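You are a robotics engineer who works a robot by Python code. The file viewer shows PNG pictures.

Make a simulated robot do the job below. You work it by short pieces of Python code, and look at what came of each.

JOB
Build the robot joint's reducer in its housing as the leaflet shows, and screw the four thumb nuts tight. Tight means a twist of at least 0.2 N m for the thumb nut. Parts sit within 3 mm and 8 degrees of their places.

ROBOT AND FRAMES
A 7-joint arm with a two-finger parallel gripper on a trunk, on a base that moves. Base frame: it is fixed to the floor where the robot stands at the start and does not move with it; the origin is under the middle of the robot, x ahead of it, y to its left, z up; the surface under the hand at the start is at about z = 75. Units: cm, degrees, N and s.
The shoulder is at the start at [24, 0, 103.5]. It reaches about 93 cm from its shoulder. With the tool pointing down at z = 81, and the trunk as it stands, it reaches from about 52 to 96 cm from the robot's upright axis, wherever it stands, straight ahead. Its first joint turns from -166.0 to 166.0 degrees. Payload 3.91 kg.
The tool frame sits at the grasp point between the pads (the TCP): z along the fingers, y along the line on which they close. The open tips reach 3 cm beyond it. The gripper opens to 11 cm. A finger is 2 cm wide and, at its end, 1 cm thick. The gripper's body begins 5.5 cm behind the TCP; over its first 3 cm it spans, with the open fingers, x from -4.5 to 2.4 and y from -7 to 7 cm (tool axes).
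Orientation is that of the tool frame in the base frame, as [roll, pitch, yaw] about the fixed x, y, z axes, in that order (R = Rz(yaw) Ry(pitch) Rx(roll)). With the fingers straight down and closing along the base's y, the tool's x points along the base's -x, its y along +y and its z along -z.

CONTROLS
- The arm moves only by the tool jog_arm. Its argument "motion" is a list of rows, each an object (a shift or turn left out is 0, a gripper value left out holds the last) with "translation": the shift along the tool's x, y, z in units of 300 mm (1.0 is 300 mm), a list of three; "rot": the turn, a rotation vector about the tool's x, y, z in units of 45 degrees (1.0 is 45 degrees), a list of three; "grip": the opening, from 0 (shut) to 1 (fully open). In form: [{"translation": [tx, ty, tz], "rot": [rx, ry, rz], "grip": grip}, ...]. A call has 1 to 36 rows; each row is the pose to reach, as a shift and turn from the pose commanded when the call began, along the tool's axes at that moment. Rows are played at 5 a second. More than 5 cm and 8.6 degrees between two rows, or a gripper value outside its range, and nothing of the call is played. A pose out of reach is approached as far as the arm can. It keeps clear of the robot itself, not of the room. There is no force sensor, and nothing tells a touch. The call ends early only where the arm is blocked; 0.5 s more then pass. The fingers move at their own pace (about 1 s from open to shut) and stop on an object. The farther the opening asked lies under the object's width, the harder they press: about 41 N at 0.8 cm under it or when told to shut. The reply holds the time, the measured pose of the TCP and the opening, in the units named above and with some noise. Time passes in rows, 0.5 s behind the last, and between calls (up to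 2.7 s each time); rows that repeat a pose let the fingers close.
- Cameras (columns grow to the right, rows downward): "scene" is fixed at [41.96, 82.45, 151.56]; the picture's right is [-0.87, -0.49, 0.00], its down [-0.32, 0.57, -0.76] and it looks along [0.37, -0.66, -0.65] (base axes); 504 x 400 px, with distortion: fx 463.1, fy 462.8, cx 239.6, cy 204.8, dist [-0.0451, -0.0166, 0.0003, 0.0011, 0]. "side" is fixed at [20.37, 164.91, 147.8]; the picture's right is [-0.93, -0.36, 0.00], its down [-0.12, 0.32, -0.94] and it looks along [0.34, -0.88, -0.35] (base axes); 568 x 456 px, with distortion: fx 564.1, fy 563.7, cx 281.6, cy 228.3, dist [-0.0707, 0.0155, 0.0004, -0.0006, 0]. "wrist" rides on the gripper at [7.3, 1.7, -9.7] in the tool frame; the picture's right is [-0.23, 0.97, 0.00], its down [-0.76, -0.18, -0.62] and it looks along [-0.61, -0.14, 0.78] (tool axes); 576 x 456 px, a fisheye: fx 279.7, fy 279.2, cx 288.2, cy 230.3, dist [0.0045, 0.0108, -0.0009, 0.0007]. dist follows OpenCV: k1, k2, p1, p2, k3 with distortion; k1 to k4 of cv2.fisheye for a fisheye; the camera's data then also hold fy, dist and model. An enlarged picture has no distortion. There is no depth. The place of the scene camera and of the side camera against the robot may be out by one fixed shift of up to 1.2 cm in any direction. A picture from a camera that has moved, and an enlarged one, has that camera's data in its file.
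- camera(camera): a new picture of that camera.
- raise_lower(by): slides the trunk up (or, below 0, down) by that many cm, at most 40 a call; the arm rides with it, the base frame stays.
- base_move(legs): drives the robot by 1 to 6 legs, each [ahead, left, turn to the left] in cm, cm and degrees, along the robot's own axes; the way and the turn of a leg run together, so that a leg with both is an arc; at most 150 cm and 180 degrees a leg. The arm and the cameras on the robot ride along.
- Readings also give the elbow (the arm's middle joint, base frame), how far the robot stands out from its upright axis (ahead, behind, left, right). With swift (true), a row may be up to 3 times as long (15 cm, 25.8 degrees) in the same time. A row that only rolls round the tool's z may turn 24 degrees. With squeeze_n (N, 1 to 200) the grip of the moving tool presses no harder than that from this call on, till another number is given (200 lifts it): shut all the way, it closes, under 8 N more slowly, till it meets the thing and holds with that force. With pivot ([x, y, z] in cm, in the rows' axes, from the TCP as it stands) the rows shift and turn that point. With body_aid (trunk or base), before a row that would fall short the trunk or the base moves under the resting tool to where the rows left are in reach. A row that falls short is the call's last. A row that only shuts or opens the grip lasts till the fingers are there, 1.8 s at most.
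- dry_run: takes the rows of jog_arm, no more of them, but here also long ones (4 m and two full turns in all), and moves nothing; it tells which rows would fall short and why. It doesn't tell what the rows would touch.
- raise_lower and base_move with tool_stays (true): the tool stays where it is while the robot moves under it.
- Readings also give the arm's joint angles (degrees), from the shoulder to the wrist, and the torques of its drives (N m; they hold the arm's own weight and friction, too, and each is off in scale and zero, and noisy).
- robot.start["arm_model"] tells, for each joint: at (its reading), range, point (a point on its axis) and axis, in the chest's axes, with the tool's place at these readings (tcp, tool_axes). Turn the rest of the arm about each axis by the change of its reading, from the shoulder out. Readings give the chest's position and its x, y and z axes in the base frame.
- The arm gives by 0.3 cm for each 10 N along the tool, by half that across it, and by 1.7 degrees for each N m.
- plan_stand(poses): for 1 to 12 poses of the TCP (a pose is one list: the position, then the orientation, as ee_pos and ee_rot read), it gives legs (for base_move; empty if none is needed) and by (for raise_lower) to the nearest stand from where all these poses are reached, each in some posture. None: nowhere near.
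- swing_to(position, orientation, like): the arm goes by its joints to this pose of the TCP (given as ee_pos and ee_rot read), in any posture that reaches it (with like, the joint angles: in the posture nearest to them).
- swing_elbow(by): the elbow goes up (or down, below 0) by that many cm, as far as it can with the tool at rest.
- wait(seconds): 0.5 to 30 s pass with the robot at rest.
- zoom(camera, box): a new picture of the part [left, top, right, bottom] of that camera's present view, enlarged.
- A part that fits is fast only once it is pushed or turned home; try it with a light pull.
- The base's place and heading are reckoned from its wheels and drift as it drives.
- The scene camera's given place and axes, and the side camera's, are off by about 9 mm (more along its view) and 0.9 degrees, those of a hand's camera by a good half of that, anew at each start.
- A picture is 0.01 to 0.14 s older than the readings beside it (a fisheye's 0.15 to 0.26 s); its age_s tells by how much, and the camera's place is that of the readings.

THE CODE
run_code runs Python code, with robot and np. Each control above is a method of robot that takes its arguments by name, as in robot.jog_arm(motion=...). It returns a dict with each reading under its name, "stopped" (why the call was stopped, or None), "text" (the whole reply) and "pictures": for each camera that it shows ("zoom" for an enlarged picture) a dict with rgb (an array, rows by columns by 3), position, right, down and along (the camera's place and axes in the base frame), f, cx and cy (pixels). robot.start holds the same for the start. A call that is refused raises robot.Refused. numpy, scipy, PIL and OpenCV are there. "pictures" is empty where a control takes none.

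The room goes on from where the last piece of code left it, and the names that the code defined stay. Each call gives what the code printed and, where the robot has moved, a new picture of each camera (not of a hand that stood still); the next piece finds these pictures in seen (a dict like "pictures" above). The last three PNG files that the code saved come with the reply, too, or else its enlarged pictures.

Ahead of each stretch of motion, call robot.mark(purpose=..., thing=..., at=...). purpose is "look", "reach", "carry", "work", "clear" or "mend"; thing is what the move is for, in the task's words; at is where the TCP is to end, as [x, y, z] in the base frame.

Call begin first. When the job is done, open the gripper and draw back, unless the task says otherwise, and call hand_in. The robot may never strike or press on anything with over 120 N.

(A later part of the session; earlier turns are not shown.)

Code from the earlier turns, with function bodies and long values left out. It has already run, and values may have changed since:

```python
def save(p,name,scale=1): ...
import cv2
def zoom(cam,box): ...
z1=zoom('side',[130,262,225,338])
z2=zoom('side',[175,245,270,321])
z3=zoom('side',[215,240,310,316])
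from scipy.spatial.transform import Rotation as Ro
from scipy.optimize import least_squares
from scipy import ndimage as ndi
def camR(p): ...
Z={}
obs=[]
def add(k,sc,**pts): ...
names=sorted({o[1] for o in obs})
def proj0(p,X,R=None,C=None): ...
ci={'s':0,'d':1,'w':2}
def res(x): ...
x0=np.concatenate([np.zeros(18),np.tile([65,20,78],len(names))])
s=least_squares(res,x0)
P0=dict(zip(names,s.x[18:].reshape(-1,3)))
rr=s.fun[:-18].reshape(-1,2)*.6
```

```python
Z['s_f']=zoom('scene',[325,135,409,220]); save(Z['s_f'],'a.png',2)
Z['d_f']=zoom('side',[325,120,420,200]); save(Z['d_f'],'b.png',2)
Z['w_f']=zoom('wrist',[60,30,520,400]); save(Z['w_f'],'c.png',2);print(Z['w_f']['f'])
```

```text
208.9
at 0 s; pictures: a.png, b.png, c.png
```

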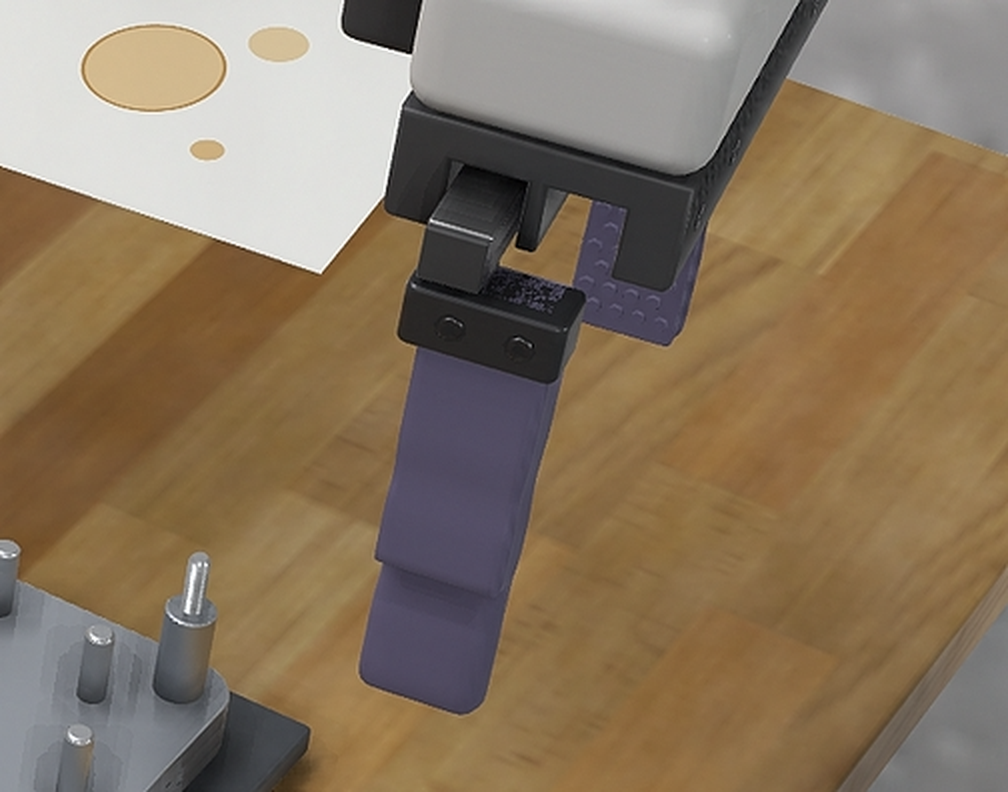

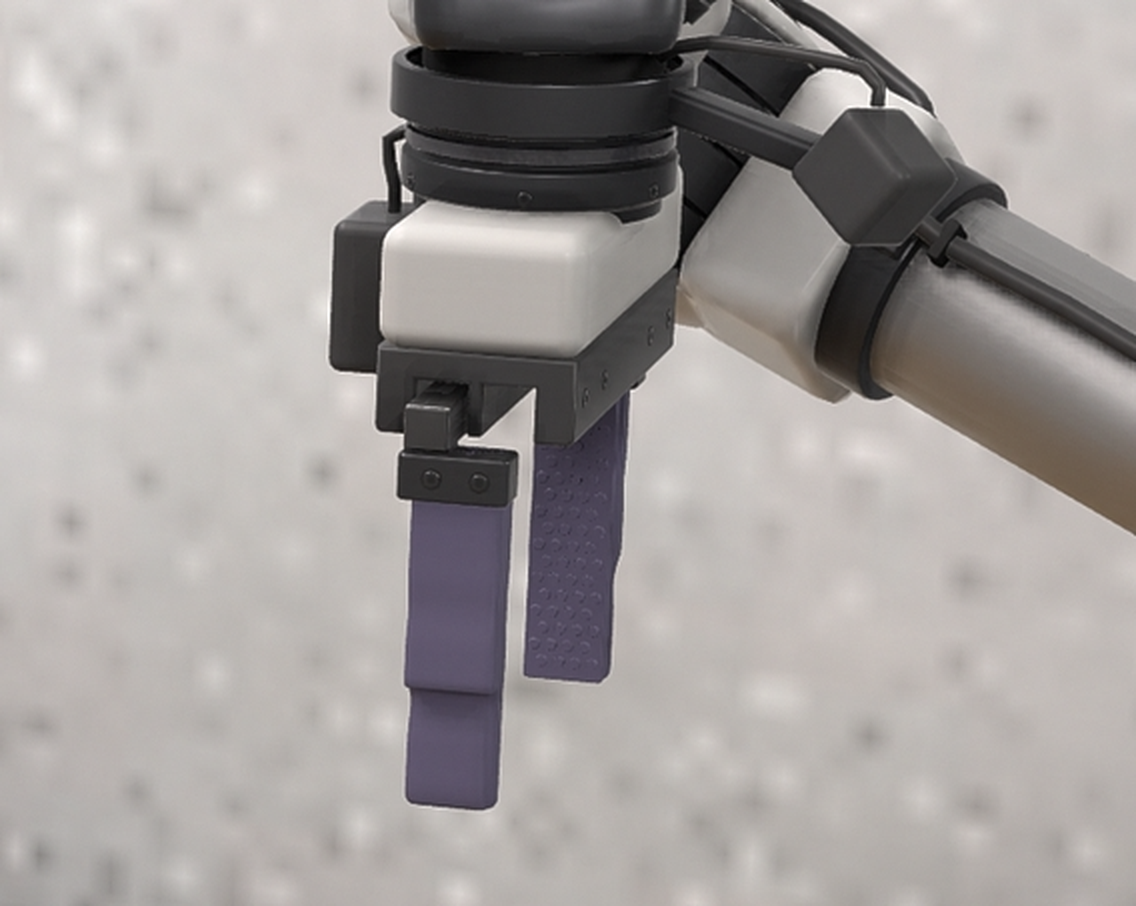

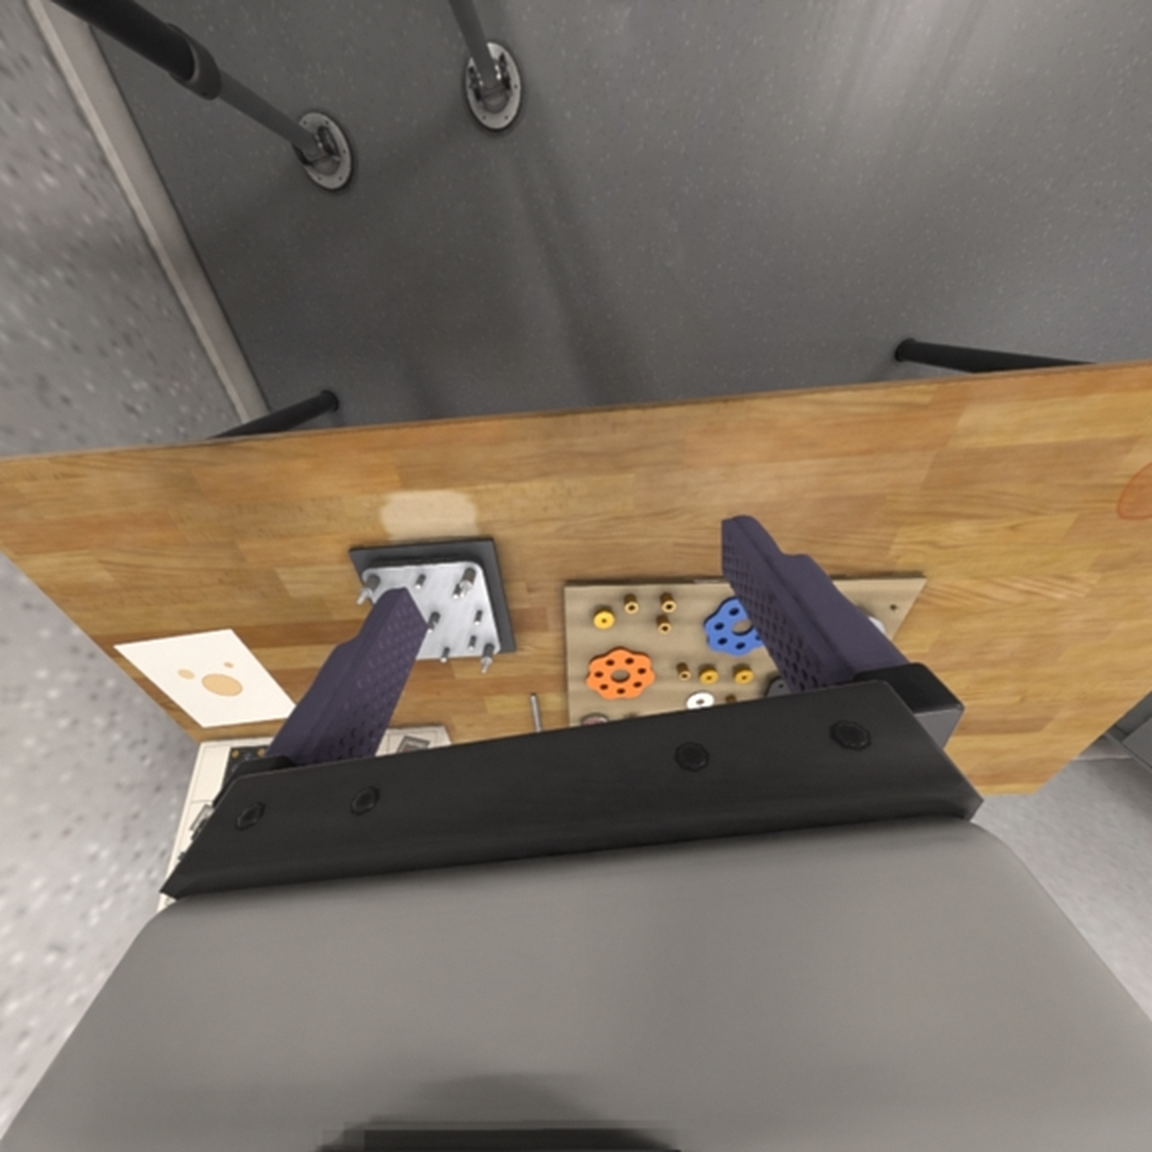

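```python
groups=[['Sa','Sb','Sc','Sd'],['p%d'%i for i in range(8)],['r%d'%i for i in range(8)],['n%d'%i for i in range(4)],['od','bd'],['c0','c1','c2','c3']]
def res2(x):
    P=x[18:].reshape(-1,3); e=[]
    for g in groups:
        z=np.array([P[names.index(n),2] for n in g]); e.append((z-z.mean())/0.005)
    return np.concatenate([res(x)]+e)
s=least_squares(res2,s.x); cam0=s.x[:18].reshape(3,6).copy(); print(cam0)
P0=dict(zip(names,s.x[18:].reshape(-1,3).copy()))
for n in names: print(n,P0[n],end='; ')
class Cam:
    def __init__(s,p,C=None,R=None):
        s.p=p; s.img=p['rgb']; s.f=p['f']; s.cx=p['cx']; s.cy=p['cy']
        s.C=np.array(p['position'],float) if C is None else C; s.R=camR(p) if R is None else R
    def proj(s,X):
        q=(np.asarray(X,float)-s.C)@s.R
        return np.stack([s.f*q[...,0]/q[...,2]+s.cx,s.f*q[...,1]/q[...,2]+s.cy],-1)
    def ray(s,uv):
        uv=np.asarray(uv,float)
        d=np.stack([(uv[...,0]-s.cx)/s.f,(uv[...,1]-s.cy)/s.f,np.ones(uv.shape[:-1])],-1)@s.R.T
        return d/np.linalg.norm(d,axis=-1,keepdims=True)
    def hit(s,uv,z):
        d=s.ray(uv); return s.C+d*((z-s.C[2])/d[...,2:3])
def fixc(p,c): return Cam(p,p['position']+c[:3],Ro.from_rotvec(np.radians(c[3:])).as_matrix()@camR(p))
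FC={'scene':cam0[0].copy(),'side':cam0[1].copy()}
def ortho(cam,ctr,z,half,n=800):
    # x up, y left
    t=(np.arange(n)+.5)/n*2*half-half
    X=np.stack([ctr[0]-t[:,None]+0*t[None,:],ctr[1]-t[None,:]+0*t[:,None],np.full((n,n),z)],-1)
    uv=cam.proj(X).astype(np.float32)
    return cv2.remap(cam.img,uv[...,0],uv[...,1],cv2.INTER_CUBIC)
def fullproj(camname,X,c=None):
    p=robot.start['pictures'][camname]; cm=fixc(p,FC[camname])
    q=(np.asarray(X,float)-cm.C)@cm.R; x,y=q[0]/q[2],q[1]/q[2]; r2=x*x+y*y; k=p['dist']
    g=1+k[0]*r2+k[1]*r2*r2
    return np.array([p['f']*x*g+p['cx'],p['fy']*y*g+p['cy']]),q[2]
def fz(camname,X,half):
    uv,d=fullproj(camname,X); h=half*robot.start['pictures'][camname]['f']/d
    p=zoom(camname,[uv[0]-h,uv[1]-h*.79,uv[0]+h,uv[1]+h*.79]); return fixc(p,FC[camname])
cc=np.mean([P0['c%d'%i] for i in range(4)],0); print(cc)
c1=fz('scene',cc,11); save(ortho(c1,cc,cc[2],9,900),'a.png')
c2=fz('scene',P0['od'],8); c3=fz('scene',P0['bd'],8)
save(np.hstack([ortho(c2,P0['od'],P0['od'][2],6,600),ortho(c3,P0['bd'],P0['bd'][2],6,600)]),'b.png')
c4=fz('scene',P0['sh'],2);c5=fz('side',P0['sh'],2); print(c4.f,c5.f)
save(np.hstack([c4.img[:390],c5.img[:390]]),'c.png',1.3)
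w=fixc(Z['w_f'],cam0[2])
print('table edge',w.hit([[10,229],[288,205],[560,183]],75))
```

```text
[[-0.3    0.33   1.43  -0.367 -0.124 -0.433]
 [ 0.012 -0.454 -0.157  0.107 -0.349  0.071]
 [ 0.053  0.023 -0.234  0.042 -0.211  0.023]]
Sa [75.005 -6.51  82.464]; Sb [64.006 -4.888 82.463]; Sc [65.662  6.11  82.464]; Sd [76.677  4.382 82.464]; bd [81.797 36.737 76.998]; be [96.694 14.825 77.469]; c0 [93.116 41.985 77.858]; c1 [104.039  39.677  77.857]; c2 [106.285  50.597  77.858]; c3 [95.394 52.817 77.857]; hub [85.87  49.822 80.949]; n0 [76.104 19.623 77.673]; n1 [89.311 32.181 77.673]; n2 [90.383 36.93  77.672]; n3 [97.244 20.503 77.673]; od [86.824 20.135 76.998]; p0 [73.591 -4.656 80.076]; p1 [69.517 -5.677 80.076]; p2 [65.947 -3.47  80.076]; p3 [64.976  0.554 80.076]; p4 [67.135  4.14  80.075]; p5 [71.161  5.162 80.076]; p6 [74.758  2.974 80.076]; p7 [75.771 -1.114 80.076]; r0 [74.56  23.259 78.161]; r1 [75.425 27.616 78.16 ]; r2 [78.649 26.818 78.16 ]; r3 [87.649 28.797 78.16 ]; r4 [96.032 35.541 78.16 ]; r5 [102.468  31.509  78.16 ]; r6 [101.864  28.536  78.16 ]; r7 [101.211  21.586  78.16 ]; sh [70.344 -0.187 81.1  ]; wa [95.432 31.017 76.557]; [99.708 46.269 77.857]
6832.7 8660.5
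table edge [[ 44.246 -34.579  75.   ]
 [ 52.822  21.303  75.   ]
 [ 60.465  69.541  75.   ]]
at 0 s; pictures: a.png, b.png, c.png
```

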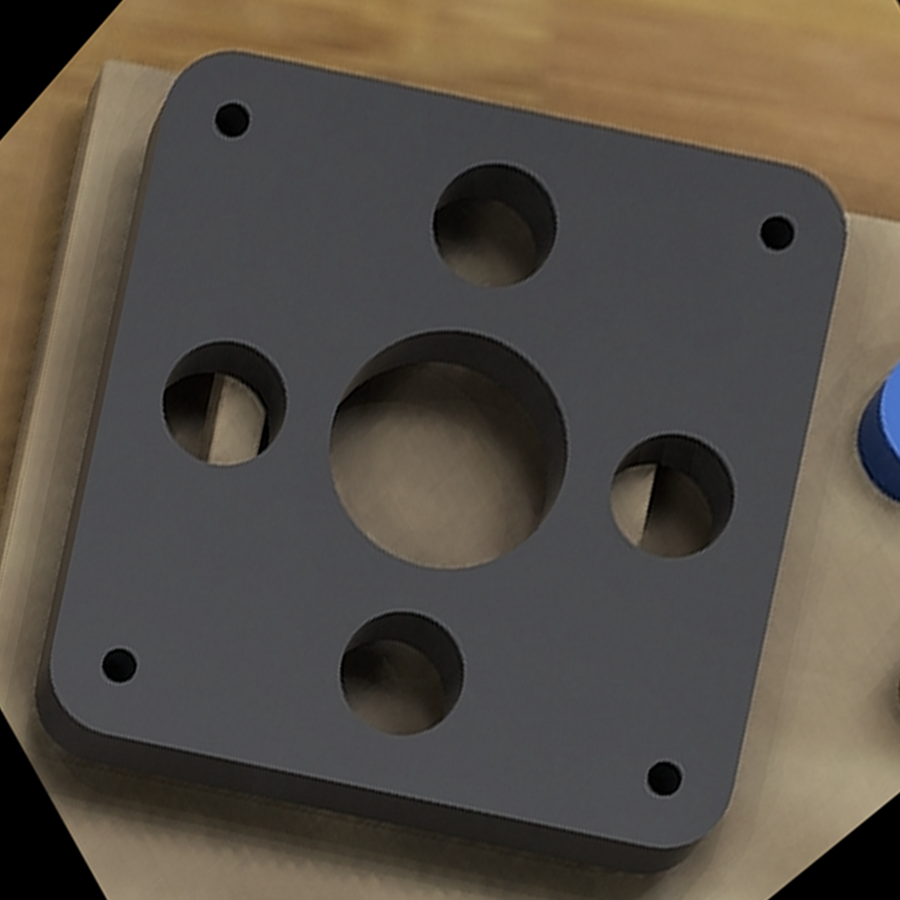

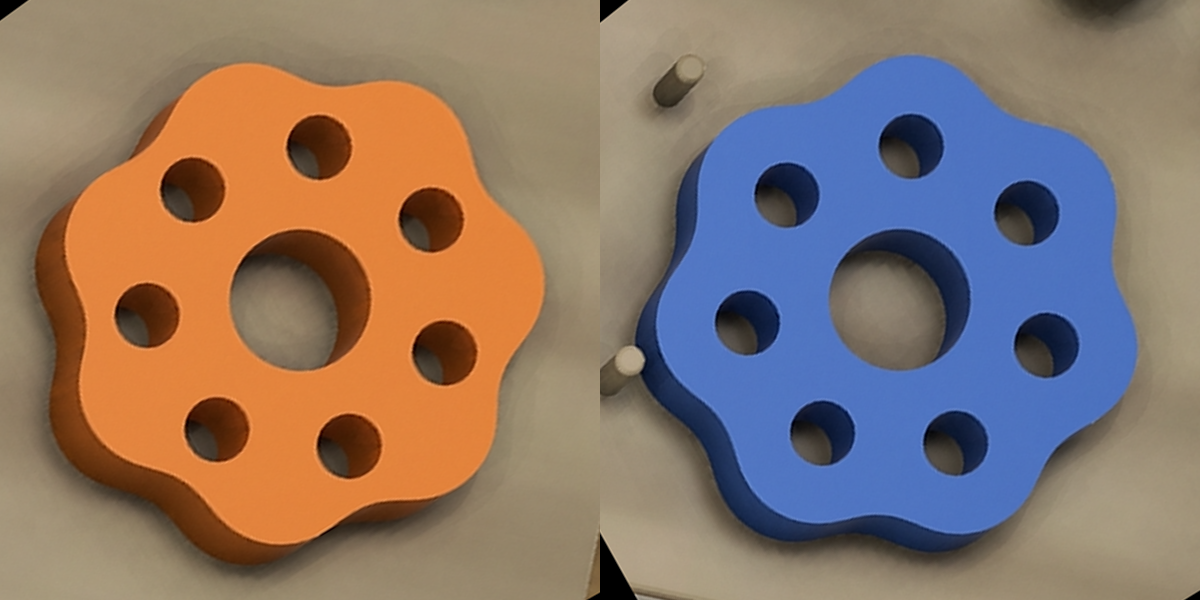

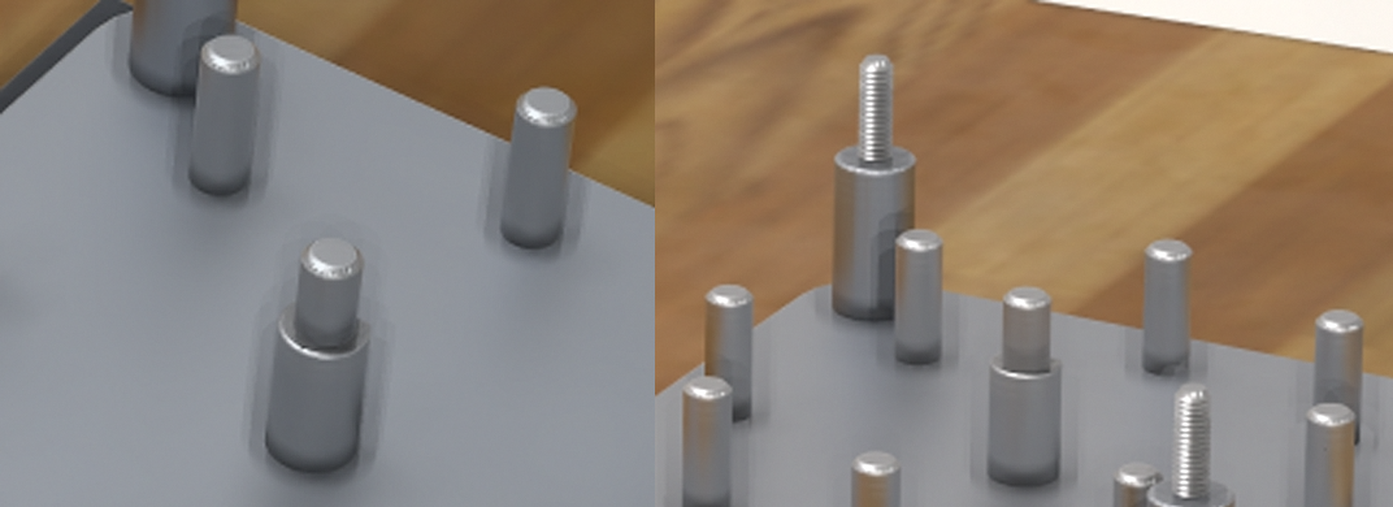

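```python
def gradsearch(img,uv,nrm,k,sig=0.8,pol=0):
    im=img.astype(np.float32)
    t=np.arange(-k-3,k+3.01,0.5)
    tan=np.stack([-nrm[:,1],nrm[:,0]],-1)
    prof=0
    for o in(-1,0,1):
        P=(uv[:,None,:]+t[None,:,None]*nrm[:,None,:]+o*tan[:,None,:]).astype(np.float32)
        prof=prof+cv2.remap(im,P[...,0],P[...,1],cv2.INTER_LINEAR,borderMode=cv2.BORDER_REPLICATE)/3
    g=ndi.gaussian_filter1d(prof,sig*2,axis=1,order=1)*2
    m=np.linalg.norm(g,axis=-1)
    if pol: m=m*(np.sign(g.sum(-1))==pol)
    m2=m*np.exp(-0.5*(t/(k*1.0))**2)[None,:]; m2[:,:6]=0; m2[:,-6:]=0
    i=np.clip(m2.argmax(1),1,len(t)-2); a=np.arange(len(uv))
    for _ in range(3):
        i=np.clip(i+(m[a,i+1]>m[a,i])*1-((m[a,i-1]>m[a,i])&(m[a,i+1]<=m[a,i]))*1,1,len(t)-2)
    y0,y1,y2=m[a,i-1],m[a,i],m[a,i+1]; den=y0-2*y1+y2
    d=np.where(den<-1e-6,0.5*(y0-y2)/np.where(den<-1e-6,den,-1),0).clip(-1,1)
    H,W=img.shape[:2]
    ok=(uv[:,0]>k)&(uv[:,0]<W-k)&(uv[:,1]>k)&(uv[:,1]<H-k)
    return t[i]+d*.5,y1*ok
def circ(cam,c,r,arc='all',n=48,span=80):
    a0=np.arctan2(cam.C[1]-c[1],cam.C[0]-c[0])
    if arc=='all': a=a0+np.linspace(0,2*np.pi,n,endpoint=False)
    elif arc=='near': a=a0+np.radians(np.linspace(-span,span,n//2))
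    elif arc=='far': a=a0+np.pi+np.radians(np.linspace(-span,span,n//2))
    else: a=a0+np.radians(np.linspace(arc[0],arc[1],max(4,int(n*abs(arc[1]-arc[0])/360))))
    X=np.stack([c[0]+r*np.cos(a),c[1]+r*np.sin(a),np.full(len(a),c[2])],-1)
    N=np.stack([np.cos(a),np.sin(a),0*a],-1); T=np.stack([-np.sin(a),np.cos(a),0*a],-1)
    return X,T,N
def sil(cam,c,r,z0,z1,n=8,sides=(1,-1)):
    d=np.hypot(cam.C[1]-c[1],cam.C[0]-c[0]); a0=np.arctan2(cam.C[1]-c[1],cam.C[0]-c[0]); da=np.arccos(min(r/d,.999))
    X=[];N=[]
    for s_ in sides:
        a=a0+s_*da
        for z in np.linspace(z0,z1,n): X.append([c[0]+r*np.cos(a),c[1]+r*np.sin(a),z]); N.append([np.cos(a),np.sin(a),0])
    X=np.array(X); return X,np.tile([0,0,1.],(len(X),1)),np.array(N)
def cat(L): return tuple(np.concatenate([l[i] for l in L]) for i in range(3))
def efit(model,cams,x0,ks=(8,5,3,2),thr=4,prior=None,mask=None,pol=0,fs=0.5):
    x=np.array(x0,float); x00=x.copy()
    for k in ks:
        D=[]
        for cam in cams:
            X,T,N=model(x,cam); uv=cam.proj(X); t=cam.proj(X+T*1e-3)-uv; t/=np.linalg.norm(t,axis=1,keepdims=True)
            nr=np.stack([t[:,1],-t[:,0]],-1); sg=np.sign(((cam.proj(X+N*1e-3)-uv)*nr).sum(1)); sg[sg==0]=1; nr*=sg[:,None]
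            d,m=gradsearch(cam.img,uv,nr,k,pol=pol); w=(m>thr)*np.minimum(m/(3*thr),1.)
            if mask is not None: w=w*mask(cam,uv,X)
            D.append((uv+d[:,None]*nr,nr,w))
        def f(x):
            o=[((cam.proj(model(x,cam)[0])-q)*nr).sum(1)*w for cam,(q,nr,w) in zip(cams,D)]
            if prior is not None: o.append((x-x00)/np.array(prior)*0.3)
            return np.concatenate(o)
        so=least_squares(f,x,loss='cauchy',f_scale=max(fs,k*.15),x_scale='jac'); x=so.x
    wa=np.concatenate([d[2] for d in D]); e=so.fun[:len(wa)][wa>0]
    efit.last=(D,model,cams,x); efit.q=(round(float(np.median(np.abs(e))),2) if len(e) else None,int((np.abs(e)<1).sum()),len(wa))
    return x
def overlay(cam,model,x,sc=2,D=None,crop=True,pad=25):
    im=cv2.resize(cam.img,None,fx=sc,fy=sc,interpolation=cv2.INTER_CUBIC).copy()
    uv=(cam.proj(model(x,cam)[0])+.5)*sc-.5
    for u in uv: cv2.circle(im,(int(round(u[0]*16)),int(round(u[1]*16))),16,(0,255,0),-1,cv2.LINE_AA,4)
    if crop:
        lo=np.maximum(uv.min(0)-pad*sc,0).astype(int); hi=(uv.max(0)+pad*sc).astype(int); im=im[lo[1]:hi[1],lo[0]:hi[0]]
    return im
def tile(ims,cols=3,size=400):
    o=[]
    for im in ims:
        if im.size==0: im=np.zeros((10,10,3),np.uint8)
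        s_=size/max(im.shape[:2]); i2=cv2.resize(im,(max(1,int(im.shape[1]*s_)),max(1,int(im.shape[0]*s_))),interpolation=cv2.INTER_AREA if s_<1 else cv2.INTER_CUBIC)
        b=np.zeros((size,size,3),np.uint8); b[:i2.shape[0],:i2.shape[1]]=i2; o.append(b)
    while len(o)%cols: o.append(np.zeros((size,size,3),np.uint8))
    return np.vstack([np.hstack(o[i:i+cols]) for i in range(0,len(o),cols)])
def elev(cam,c,half,z0,z1,ppc=150):
    a=np.arctan2(c[1]-cam.C[1],c[0]-cam.C[0]); e=np.array([np.sin(a),-np.cos(a),0])
    u=np.arange(-half,half,1/ppc); z=np.arange(z1,z0,-1/ppc)
    X=np.array([c[0],c[1],0])+u[None,:,None]*e+z[:,None,None]*np.array([0,0,1.])
    uv=cam.proj(X).astype(np.float32); im=cv2.remap(cam.img,uv[...,0],uv[...,1],cv2.INTER_CUBIC)
    for zz in np.arange(np.ceil(z0*2)/2,z1,.5):
        y=int((z1-zz)*ppc); cv2.line(im,(0,y),(14,y),(255,0,0),1); cv2.putText(im,'%.1f'%zz,(16,y+4),0,.4,(255,0,0),1)
    return im
F={}
P0['oe']=fixc(Z['s_a'],FC['scene']).hit([105.5,187],77.0); P0['ble']=fixc(Z['s_b'],FC['scene']).hit([84.5,193.5],77.0)
for n,h in [('r3',2.5),('n1',2.5),('wa',3),('oe',2.5),('ble',2.5),('be',3.5),('hub',6.5),('sh',3.2),('Sd',4),('p5',2.5)]:
    c=P0[n]-[0,0,{'hub':2.5,'sh':1.6,'Sd':2.3,'p5':1}.get(n,.5)]
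    F[n]=[fz('scene',c,h),fz('side',c,h)]
save(tile([F[n][i].img for n in['r3','n1','wa','oe','ble','be'] for i in(0,1)],4,380),'a.png')
save(tile([F[n][i].img for n in['hub','sh','Sd'] for i in(0,1)],3,500),'b.png')
```

```text
at 0 s; pictures: a.png, b.png
```

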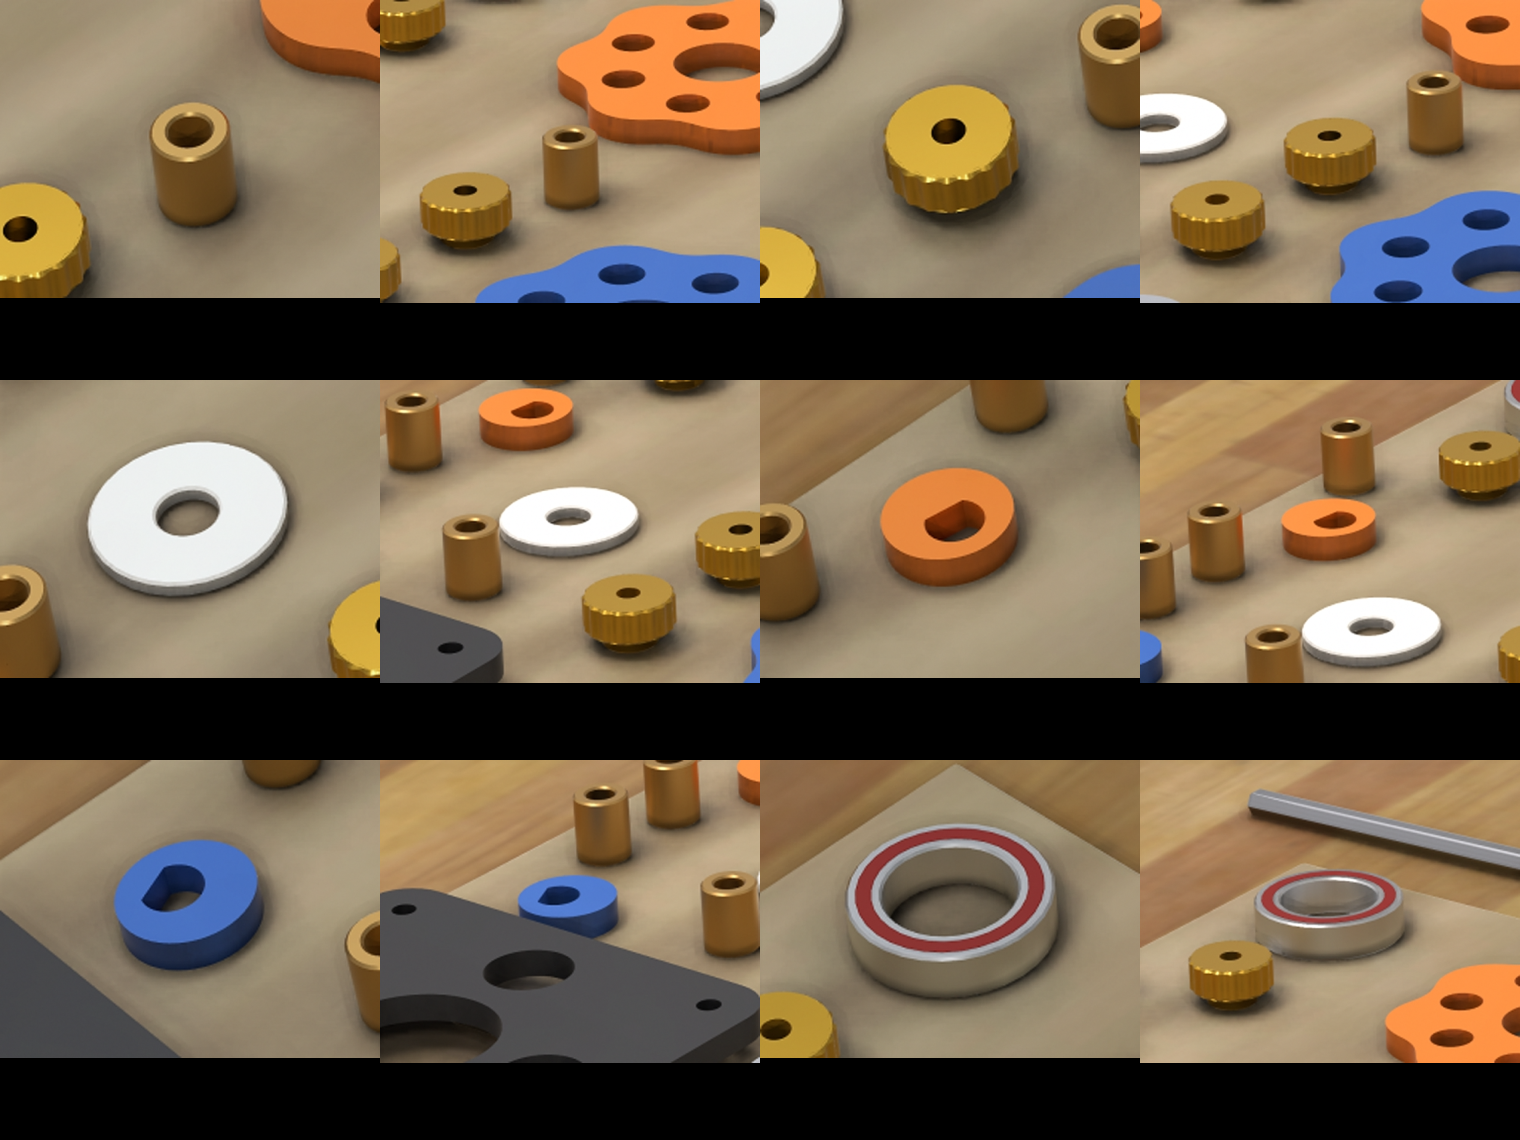

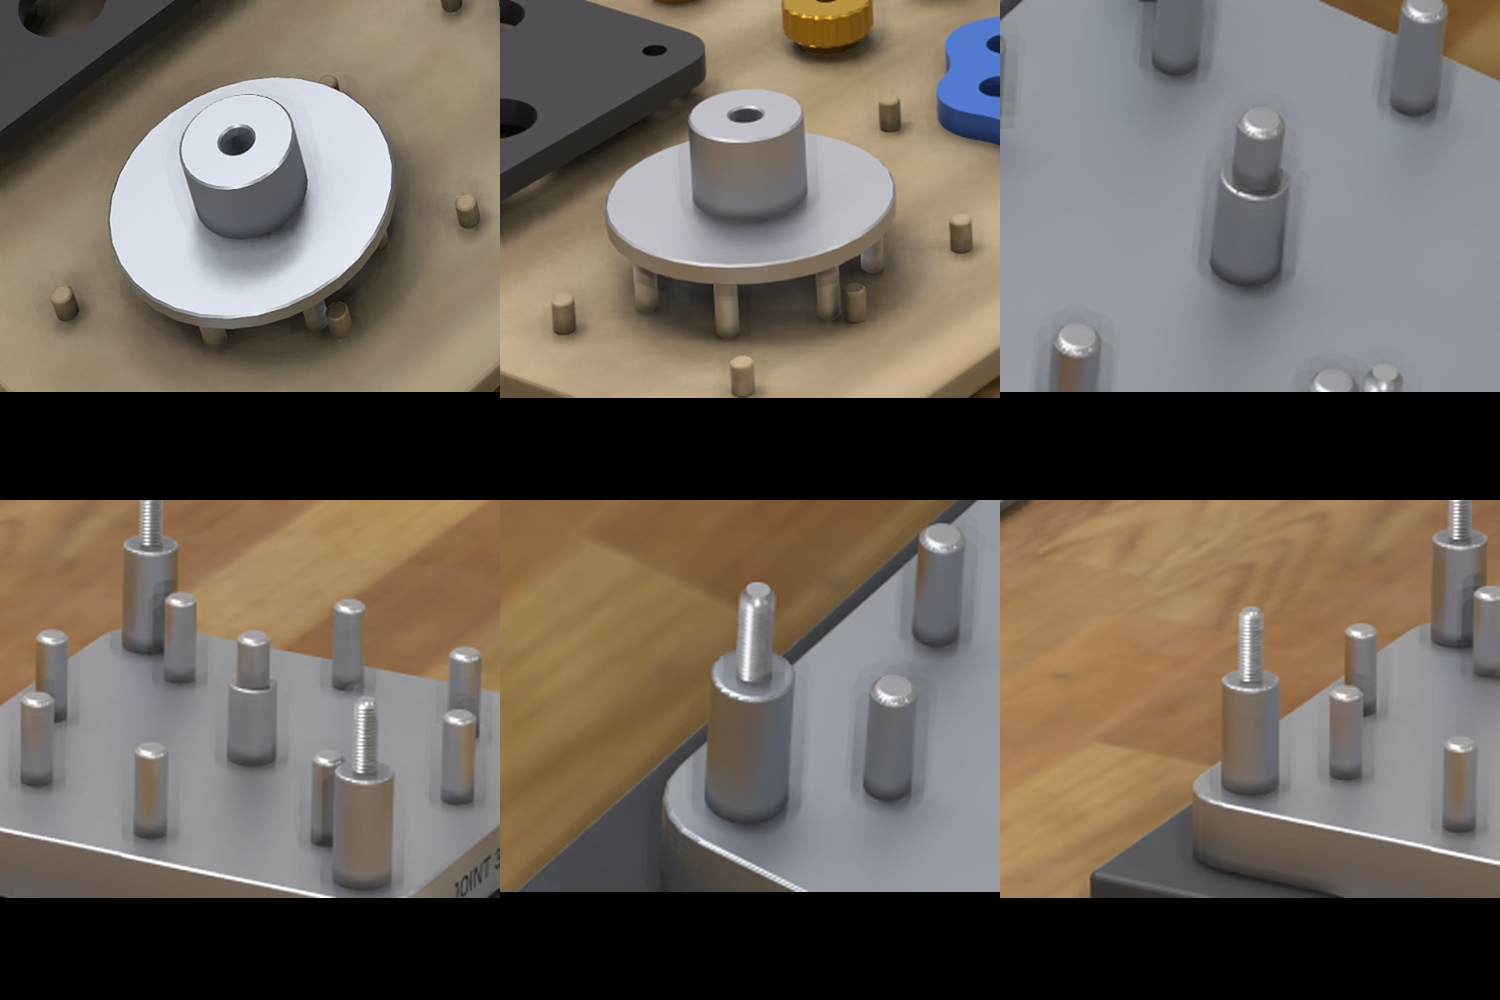

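```python
ims=[]
def show(model,cams,x):
    for c in cams: ims.append(overlay(c,model,x,pad=12))
# generic ring: x,y,ztop,ro,ri,h
def m_ring(x,c):
    return cat([circ(c,x[:3],x[4]),sil(c,x,x[3],x[2]-x[5]*.8,x[2]-x[5]*.2),circ(c,[x[0],x[1],x[2]-x[5]],x[3],'near',span=70),circ(c,x[:3],x[3],'far',span=70)])
for n,ro,ri,h in[('r3',.78,.42,1.95),('wa',2.0,.64,.3),('be',2.35,1.55,1.25),('n1',1.25,.28,.95)]:
    x=efit(m_ring,F[n],[*P0[n],ro,ri,h],ks=(6,4,3,2)); print(n,x,efit.q); show(m_ring,F[n],x)
def m_ecc(x,c): # x,y,z,ro,h,e,ang,rb,flat  (ang: dir from disc centre to bore centre); flat normal angle
    b=np.array([x[0]+x[5]*np.cos(x[6]),x[1]+x[5]*np.sin(x[6]),x[2]]); fa=x[9]
    a=fa+np.radians(np.linspace(70,290,28)); X=b+x[7]*np.stack([np.cos(a),np.sin(a),0*a],-1); N=(X-b)/x[7]; T=np.stack([-N[:,1],N[:,0],0*a],-1)
    nf=np.array([np.cos(fa),np.sin(fa),0]); tf=np.array([-nf[1],nf[0],0]); t=np.linspace(-.38,.38,12)[:,None]
    return cat([circ(c,x[:3],x[3]),circ(c,[x[0],x[1],x[2]-x[4]],x[3],'near',span=70),(X,T,N),(b+nf*x[8]+t*tf,np.tile(tf,(12,1)),np.tile(nf,(12,1)))])
save(np.hstack([ortho(F['oe'][0],P0['oe'],77,2,600),ortho(F['ble'][0],P0['ble'],77,2,600)]),'b.png')
print(P0['oe'],P0['ble'])
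save(tile(ims,4,380),'a.png')
save(np.hstack([elev(F['Sd'][1],P0['Sd'],1.2,77,83),elev(F['sh'][1],P0['sh'],1.2,77,83),elev(F['p5'][1],P0['p5'],1.2,77,83),elev(F['hub'][1],P0['hub'],4.3,75.4,81.4)]),'c.png',.7)
```

```text
r3 [87.637 28.791 78.125  0.786  0.423  1.977] (0.49, 168, 224)
wa [95.444 31.002 76.519  1.978  0.631  0.282] (0.25, 192, 224)
be [96.825 14.622 77.282  2.322  1.517  1.18 ] (0.48, 165, 224)
n1 [89.315 32.164 77.658  1.204  0.333  0.994] (0.19, 196, 224)
[99.797 25.443 77.   ] [101.134  35.753  77.   ]
at 0 s; pictures: b.png, a.png, c.png
```

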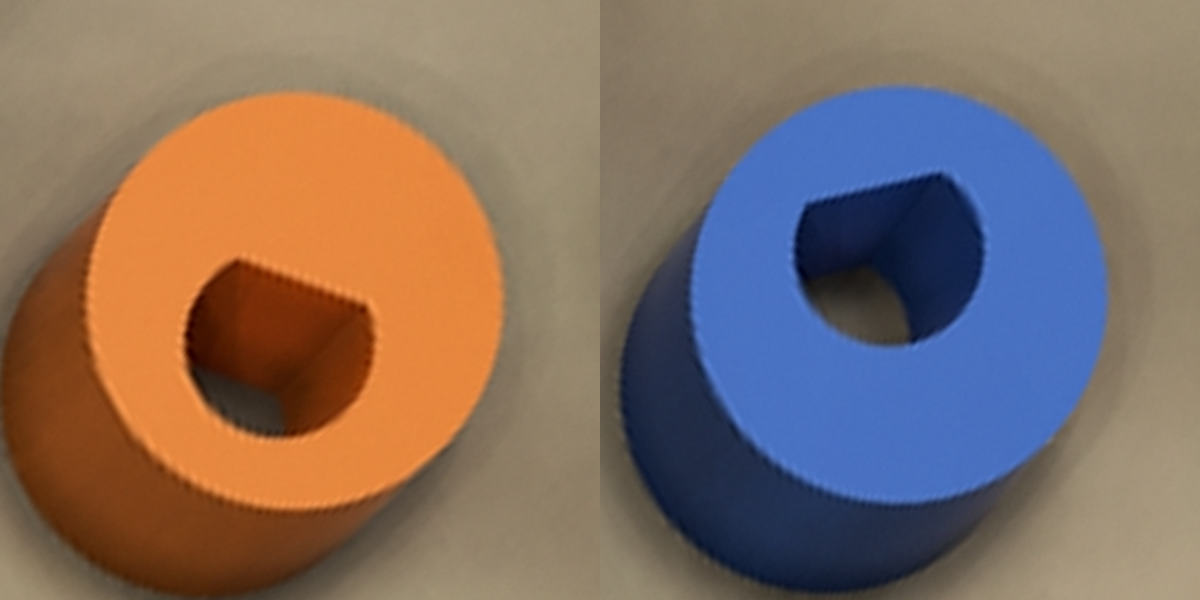

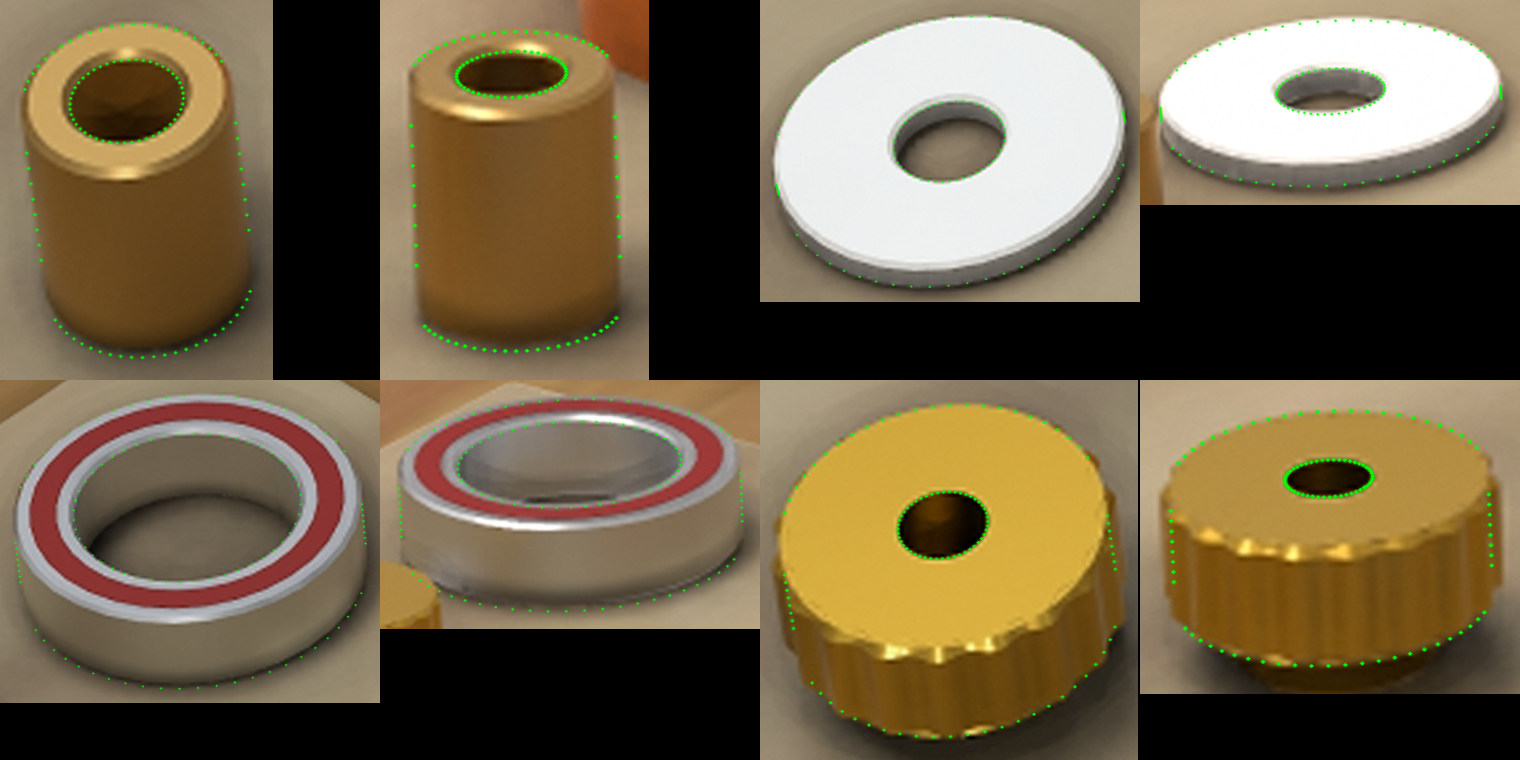

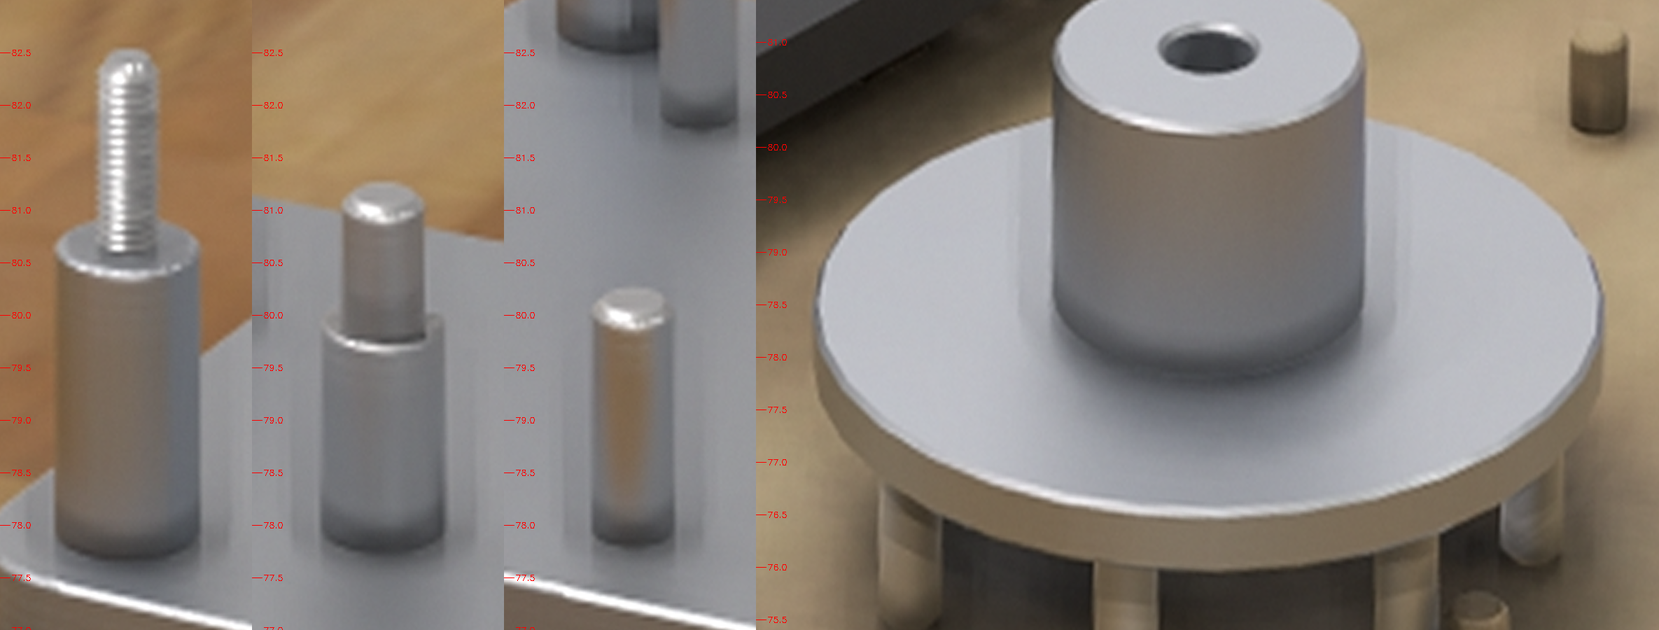

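```python
for i in range(2):
    r=robot.camera(camera='wrist'); print(r['text'],{k:v for k,v in r.items() if k not in('text','pictures')},r['pictures']['wrist']['position'],r['pictures']['wrist']['along'])
poses=[[*P0[n][:2],z,180,0,180] for n,z in[('Sb',85),('Sc',85),('Sa',85),('r5',80),('r5',90),('r7',80),('hub',82),('r0',80)]]+[[*cc[:2],80,180,0,180],[*cc[:2],90,180,0,180]]
r=robot.plan_stand(poses=[[float(v) for v in p] for p in poses]); print(r['text'])
AM=robot.start['arm_model']
def fk(q):
    T=np.eye(4)
    for i in range(7):
        R=Ro.from_rotvec(np.array(AM['axis'][i])/np.linalg.norm(AM['axis'][i])*np.radians(q[i]-AM['at'][i])).as_matrix(); p=np.array(AM['point'][i])
        M=np.eye(4); M[:3,:3]=R; M[:3,3]=p-R@p; T=T@M
        if i==2: el=(T@np.array([*AM['point'][3],1]))[:3]
    return (T@np.array([*AM['tcp'],1]))[:3],T[:3,:3]@np.array(AM['tool_axes']).T,el
print(fk(AM['at']))
sc=fixc(Z['s_all'],FC['scene'])
L=[fixc(zoom('scene',[185,25,325,175]),FC['scene']),fixc(zoom('side',[220,130,330,245]),FC['side'])]
save(np.hstack([L[0].img,L[1].img[:396]]),'a.png')
print(L[0].hit([[212,393],[405,240],[82,335]],75))
```

```text
taken {'stopped': None, 'taken': ''} [ 44.32  22.43 119.29] [ 0.607 -0.143 -0.782]
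taken {'stopped': None, 'taken': ''} [ 44.32  22.43 119.29] [ 0.607 -0.143 -0.782]
legs: [[22.5, 30.0, 0.0]]
by: 0.0
(array([37.54, 20.75,  6.07]), array([[-1.,  0.,  0.],
       [ 0.,  1.,  0.],
       [ 0.,  0., -1.]]), array([ 41.92, -12.07,  12.  ]))
[[ 93.11   -9.909  75.   ]
 [ 87.497 -51.412  75.   ]
 [111.762 -12.447  75.   ]]
at 0 s; pictures: scene, wrist, side, a.png
```

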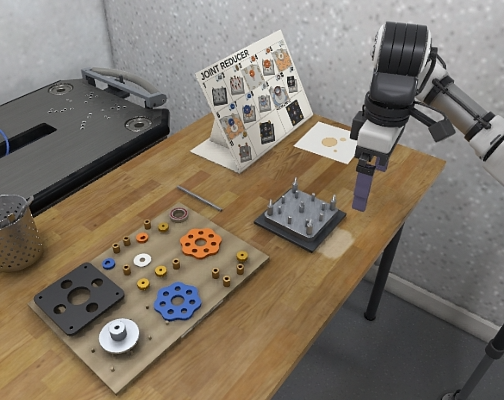

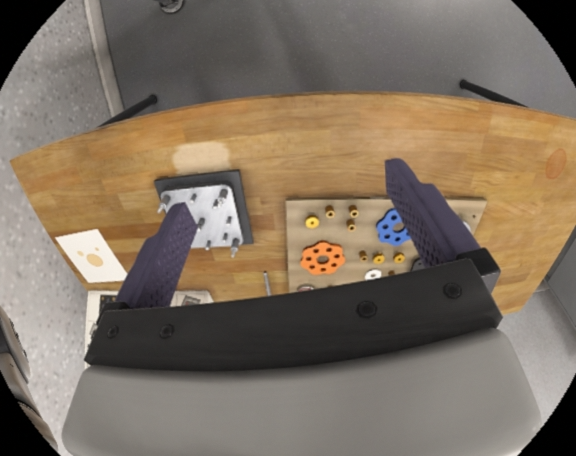

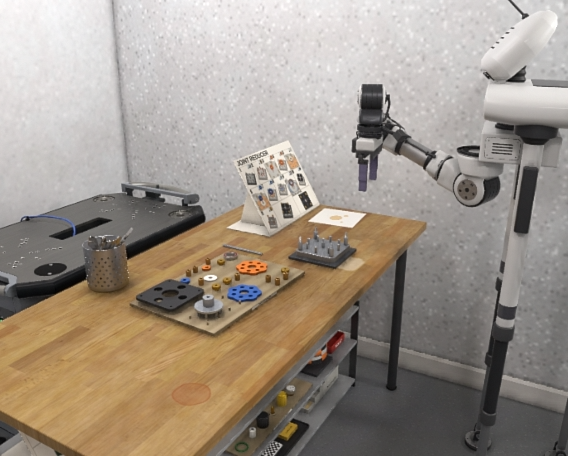

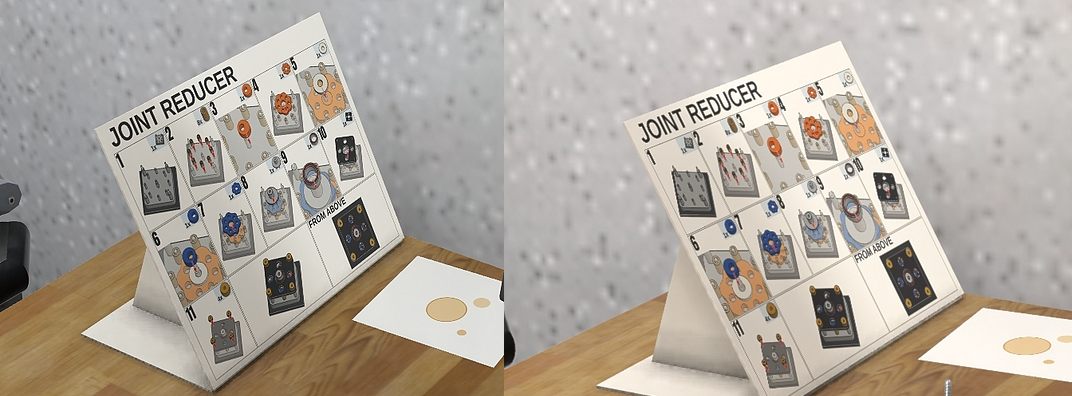

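```python
robot.mark(purpose='reach',thing='first roller',at=[68.7,48.8,109.6])
r=robot.base_move(legs=[[17,28,0]]); print(r['text']); LAST=r
```

```text
time_s: 2.6
ee_pos: [68.83, 48.86, 109.48]
ee_rot: [-180.0, -0.1, -179.8]
opening: 11.02
joint angles: [25.6, 106.3, -55.5, 117.2, -57.8, 110.9, -77.2]
joint torques: [0.52, 11.29, 7.06, -2.96, -0.01, 0.13, 0.16]
elbow: [73.46, 16.0, 115.69]
trunk travel left (down, up): [-55.0, 13.2]
robot x, y, heading: [17.03, 27.67, 0.1]
stands out: [63.0, 34.0, 34.0, 34.0]
chest position: [31.41, 27.96, 103.49]
chest axes: [[1.0, 0.003, -0.0008], [-0.003, 1.0, -0.0011], [0.0008, 0.0011, 1.0]]
at 3 s; pictures: scene, wrist, side
```

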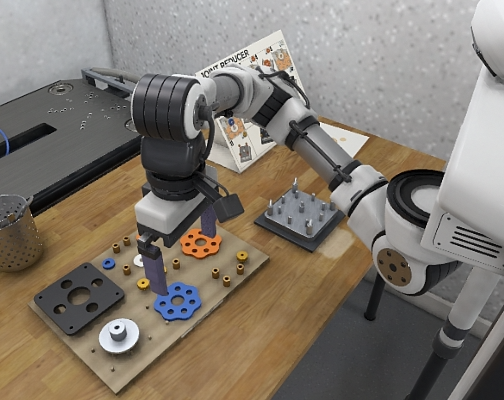

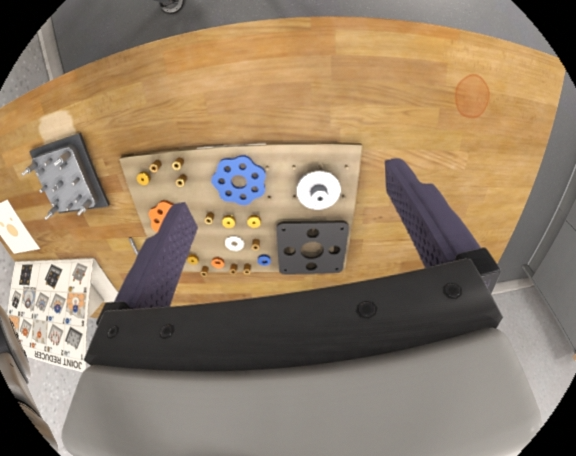

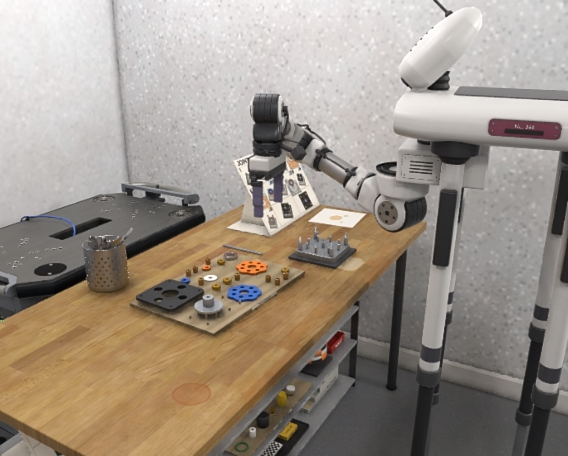

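```python
W0=robot.start['pictures']['wrist']
def rotm(e): return Ro.from_euler('xyz',e,degrees=True).as_matrix()
HE=np.zeros(6)   # hand-eye correction, in the camera's own axes (cm, deg)
ST=[]
class Station:
    def __init__(s,r,name):
        s.name=name; s.r={k:v for k,v in r.items() if k!='pictures'}
        s.full=robot.camera(camera='wrist')['pictures']['wrist']
        s.C0=np.array(s.full['position'],float); s.R0=camR(s.full); s.d=np.zeros(6); s.z={}; s.obs=[]
        s.cmd=None if 'CMD' not in globals() else (CMD[0].copy(),CMD[1].copy())
        s.tp=s.C0-s.R0@tc_c; s.tR=s.R0@Rtc.T   # tool pose that belongs to the picture's data
        ST.append(s)
    def tool(s,d=None):
        d=s.d if d is None else d
        return s.tp+d[:3],Ro.from_rotvec(np.radians(d[3:])).as_matrix()@s.tR
    def pose(s,he=None,d=None):
        he=HE if he is None else he; p,R=s.tool(d)
        return p+R@(tc+Rtc@he[:3]),R@Rtc@Ro.from_rotvec(np.radians(he[3:])).as_matrix()
    def cam(s,p):
        C,R=s.pose(); c=Cam(p,C,R); c.st=s; return c
    def fish(s,X):
        C,R=s.pose(); q=(np.asarray(X,float)-C)@R; rr=np.hypot(q[...,0],q[...,1]); th=np.arctan2(rr,q[...,2]); k=W0['dist']
        td=th*(1+k[0]*th**2+k[1]*th**4+k[2]*th**6+k[3]*th**8)
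        return np.stack([W0['f']*td*q[...,0]/rr+W0['cx'],W0['fy']*td*q[...,1]/rr+W0['cy']],-1)
    def zoom(s,X,half,key=None,minh=40):
        C,R=s.pose(); uv=s.fish(X); h=max(half*W0['f']/np.linalg.norm(np.asarray(X)-C),minh)
        p=zoom('wrist',[max(uv[0]-h,0),max(uv[1]-h,0),min(uv[0]+h,575),min(uv[1]+h,455)]); s.z[key or len(s.z)]=p; return s.cam(p)
R0=rotm(robot.start['ee_rot']); tc=R0.T@(W0['position']-np.array(robot.start['ee_pos'])); Rtc=R0.T@camR(W0); print(tc,Rtc.T)
R1=rotm(LAST['ee_rot']); w1=robot.camera(camera='wrist')['pictures']['wrist']; print(R1.T@(w1['position']-np.array(LAST['ee_pos'])),(R1.T@camR(w1)).T)
tc_c=Rtc.T@tc
s1=Station(LAST,'s1'); print(s1.tp,Ro.from_matrix(s1.tR).as_euler('xyz',degrees=True))
ca=s1.zoom(cc,8,'cover'); cb=s1.zoom(P0['bd'],7,'bd'); ch=s1.zoom(P0['sh'],10,'h'); cn=s1.zoom([76,23,78],7,'rn'); ce=s1.zoom([98,30,77],9,'e'); chub=s1.zoom(P0['hub']-[0,0,2],6,'hub')
def dots(c,P):
    im=c.img.copy()
    for n,X in P.items():
        u=c.proj(X)
        if 0<u[0]<im.shape[1] and 0<u[1]<im.shape[0]: cv2.circle(im,(int(round(u[0])),int(round(u[1]))),2,(0,255,0),-1); cv2.putText(im,n,(int(u[0])+5,int(u[1])),0,.45,(0,255,0),1)
    return im
save(tile([dots(c,P0) for c in(ca,cb,ch,cn,ce,chub)],3,576),'a.png')
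```

```text
[ 7.387  1.67  -9.697] [[-0.228  0.974  0.001]
 [-0.76  -0.178 -0.625]
 [-0.608 -0.143  0.781]]
[ 7.221  1.745 -9.757] [[-0.228  0.974 -0.   ]
 [-0.761 -0.178 -0.623]
 [-0.607 -0.142  0.782]]
[ 68.978  48.955 109.523] [ 179.909   -0.211 -179.767]
at 3 s; pictures: a.png
```

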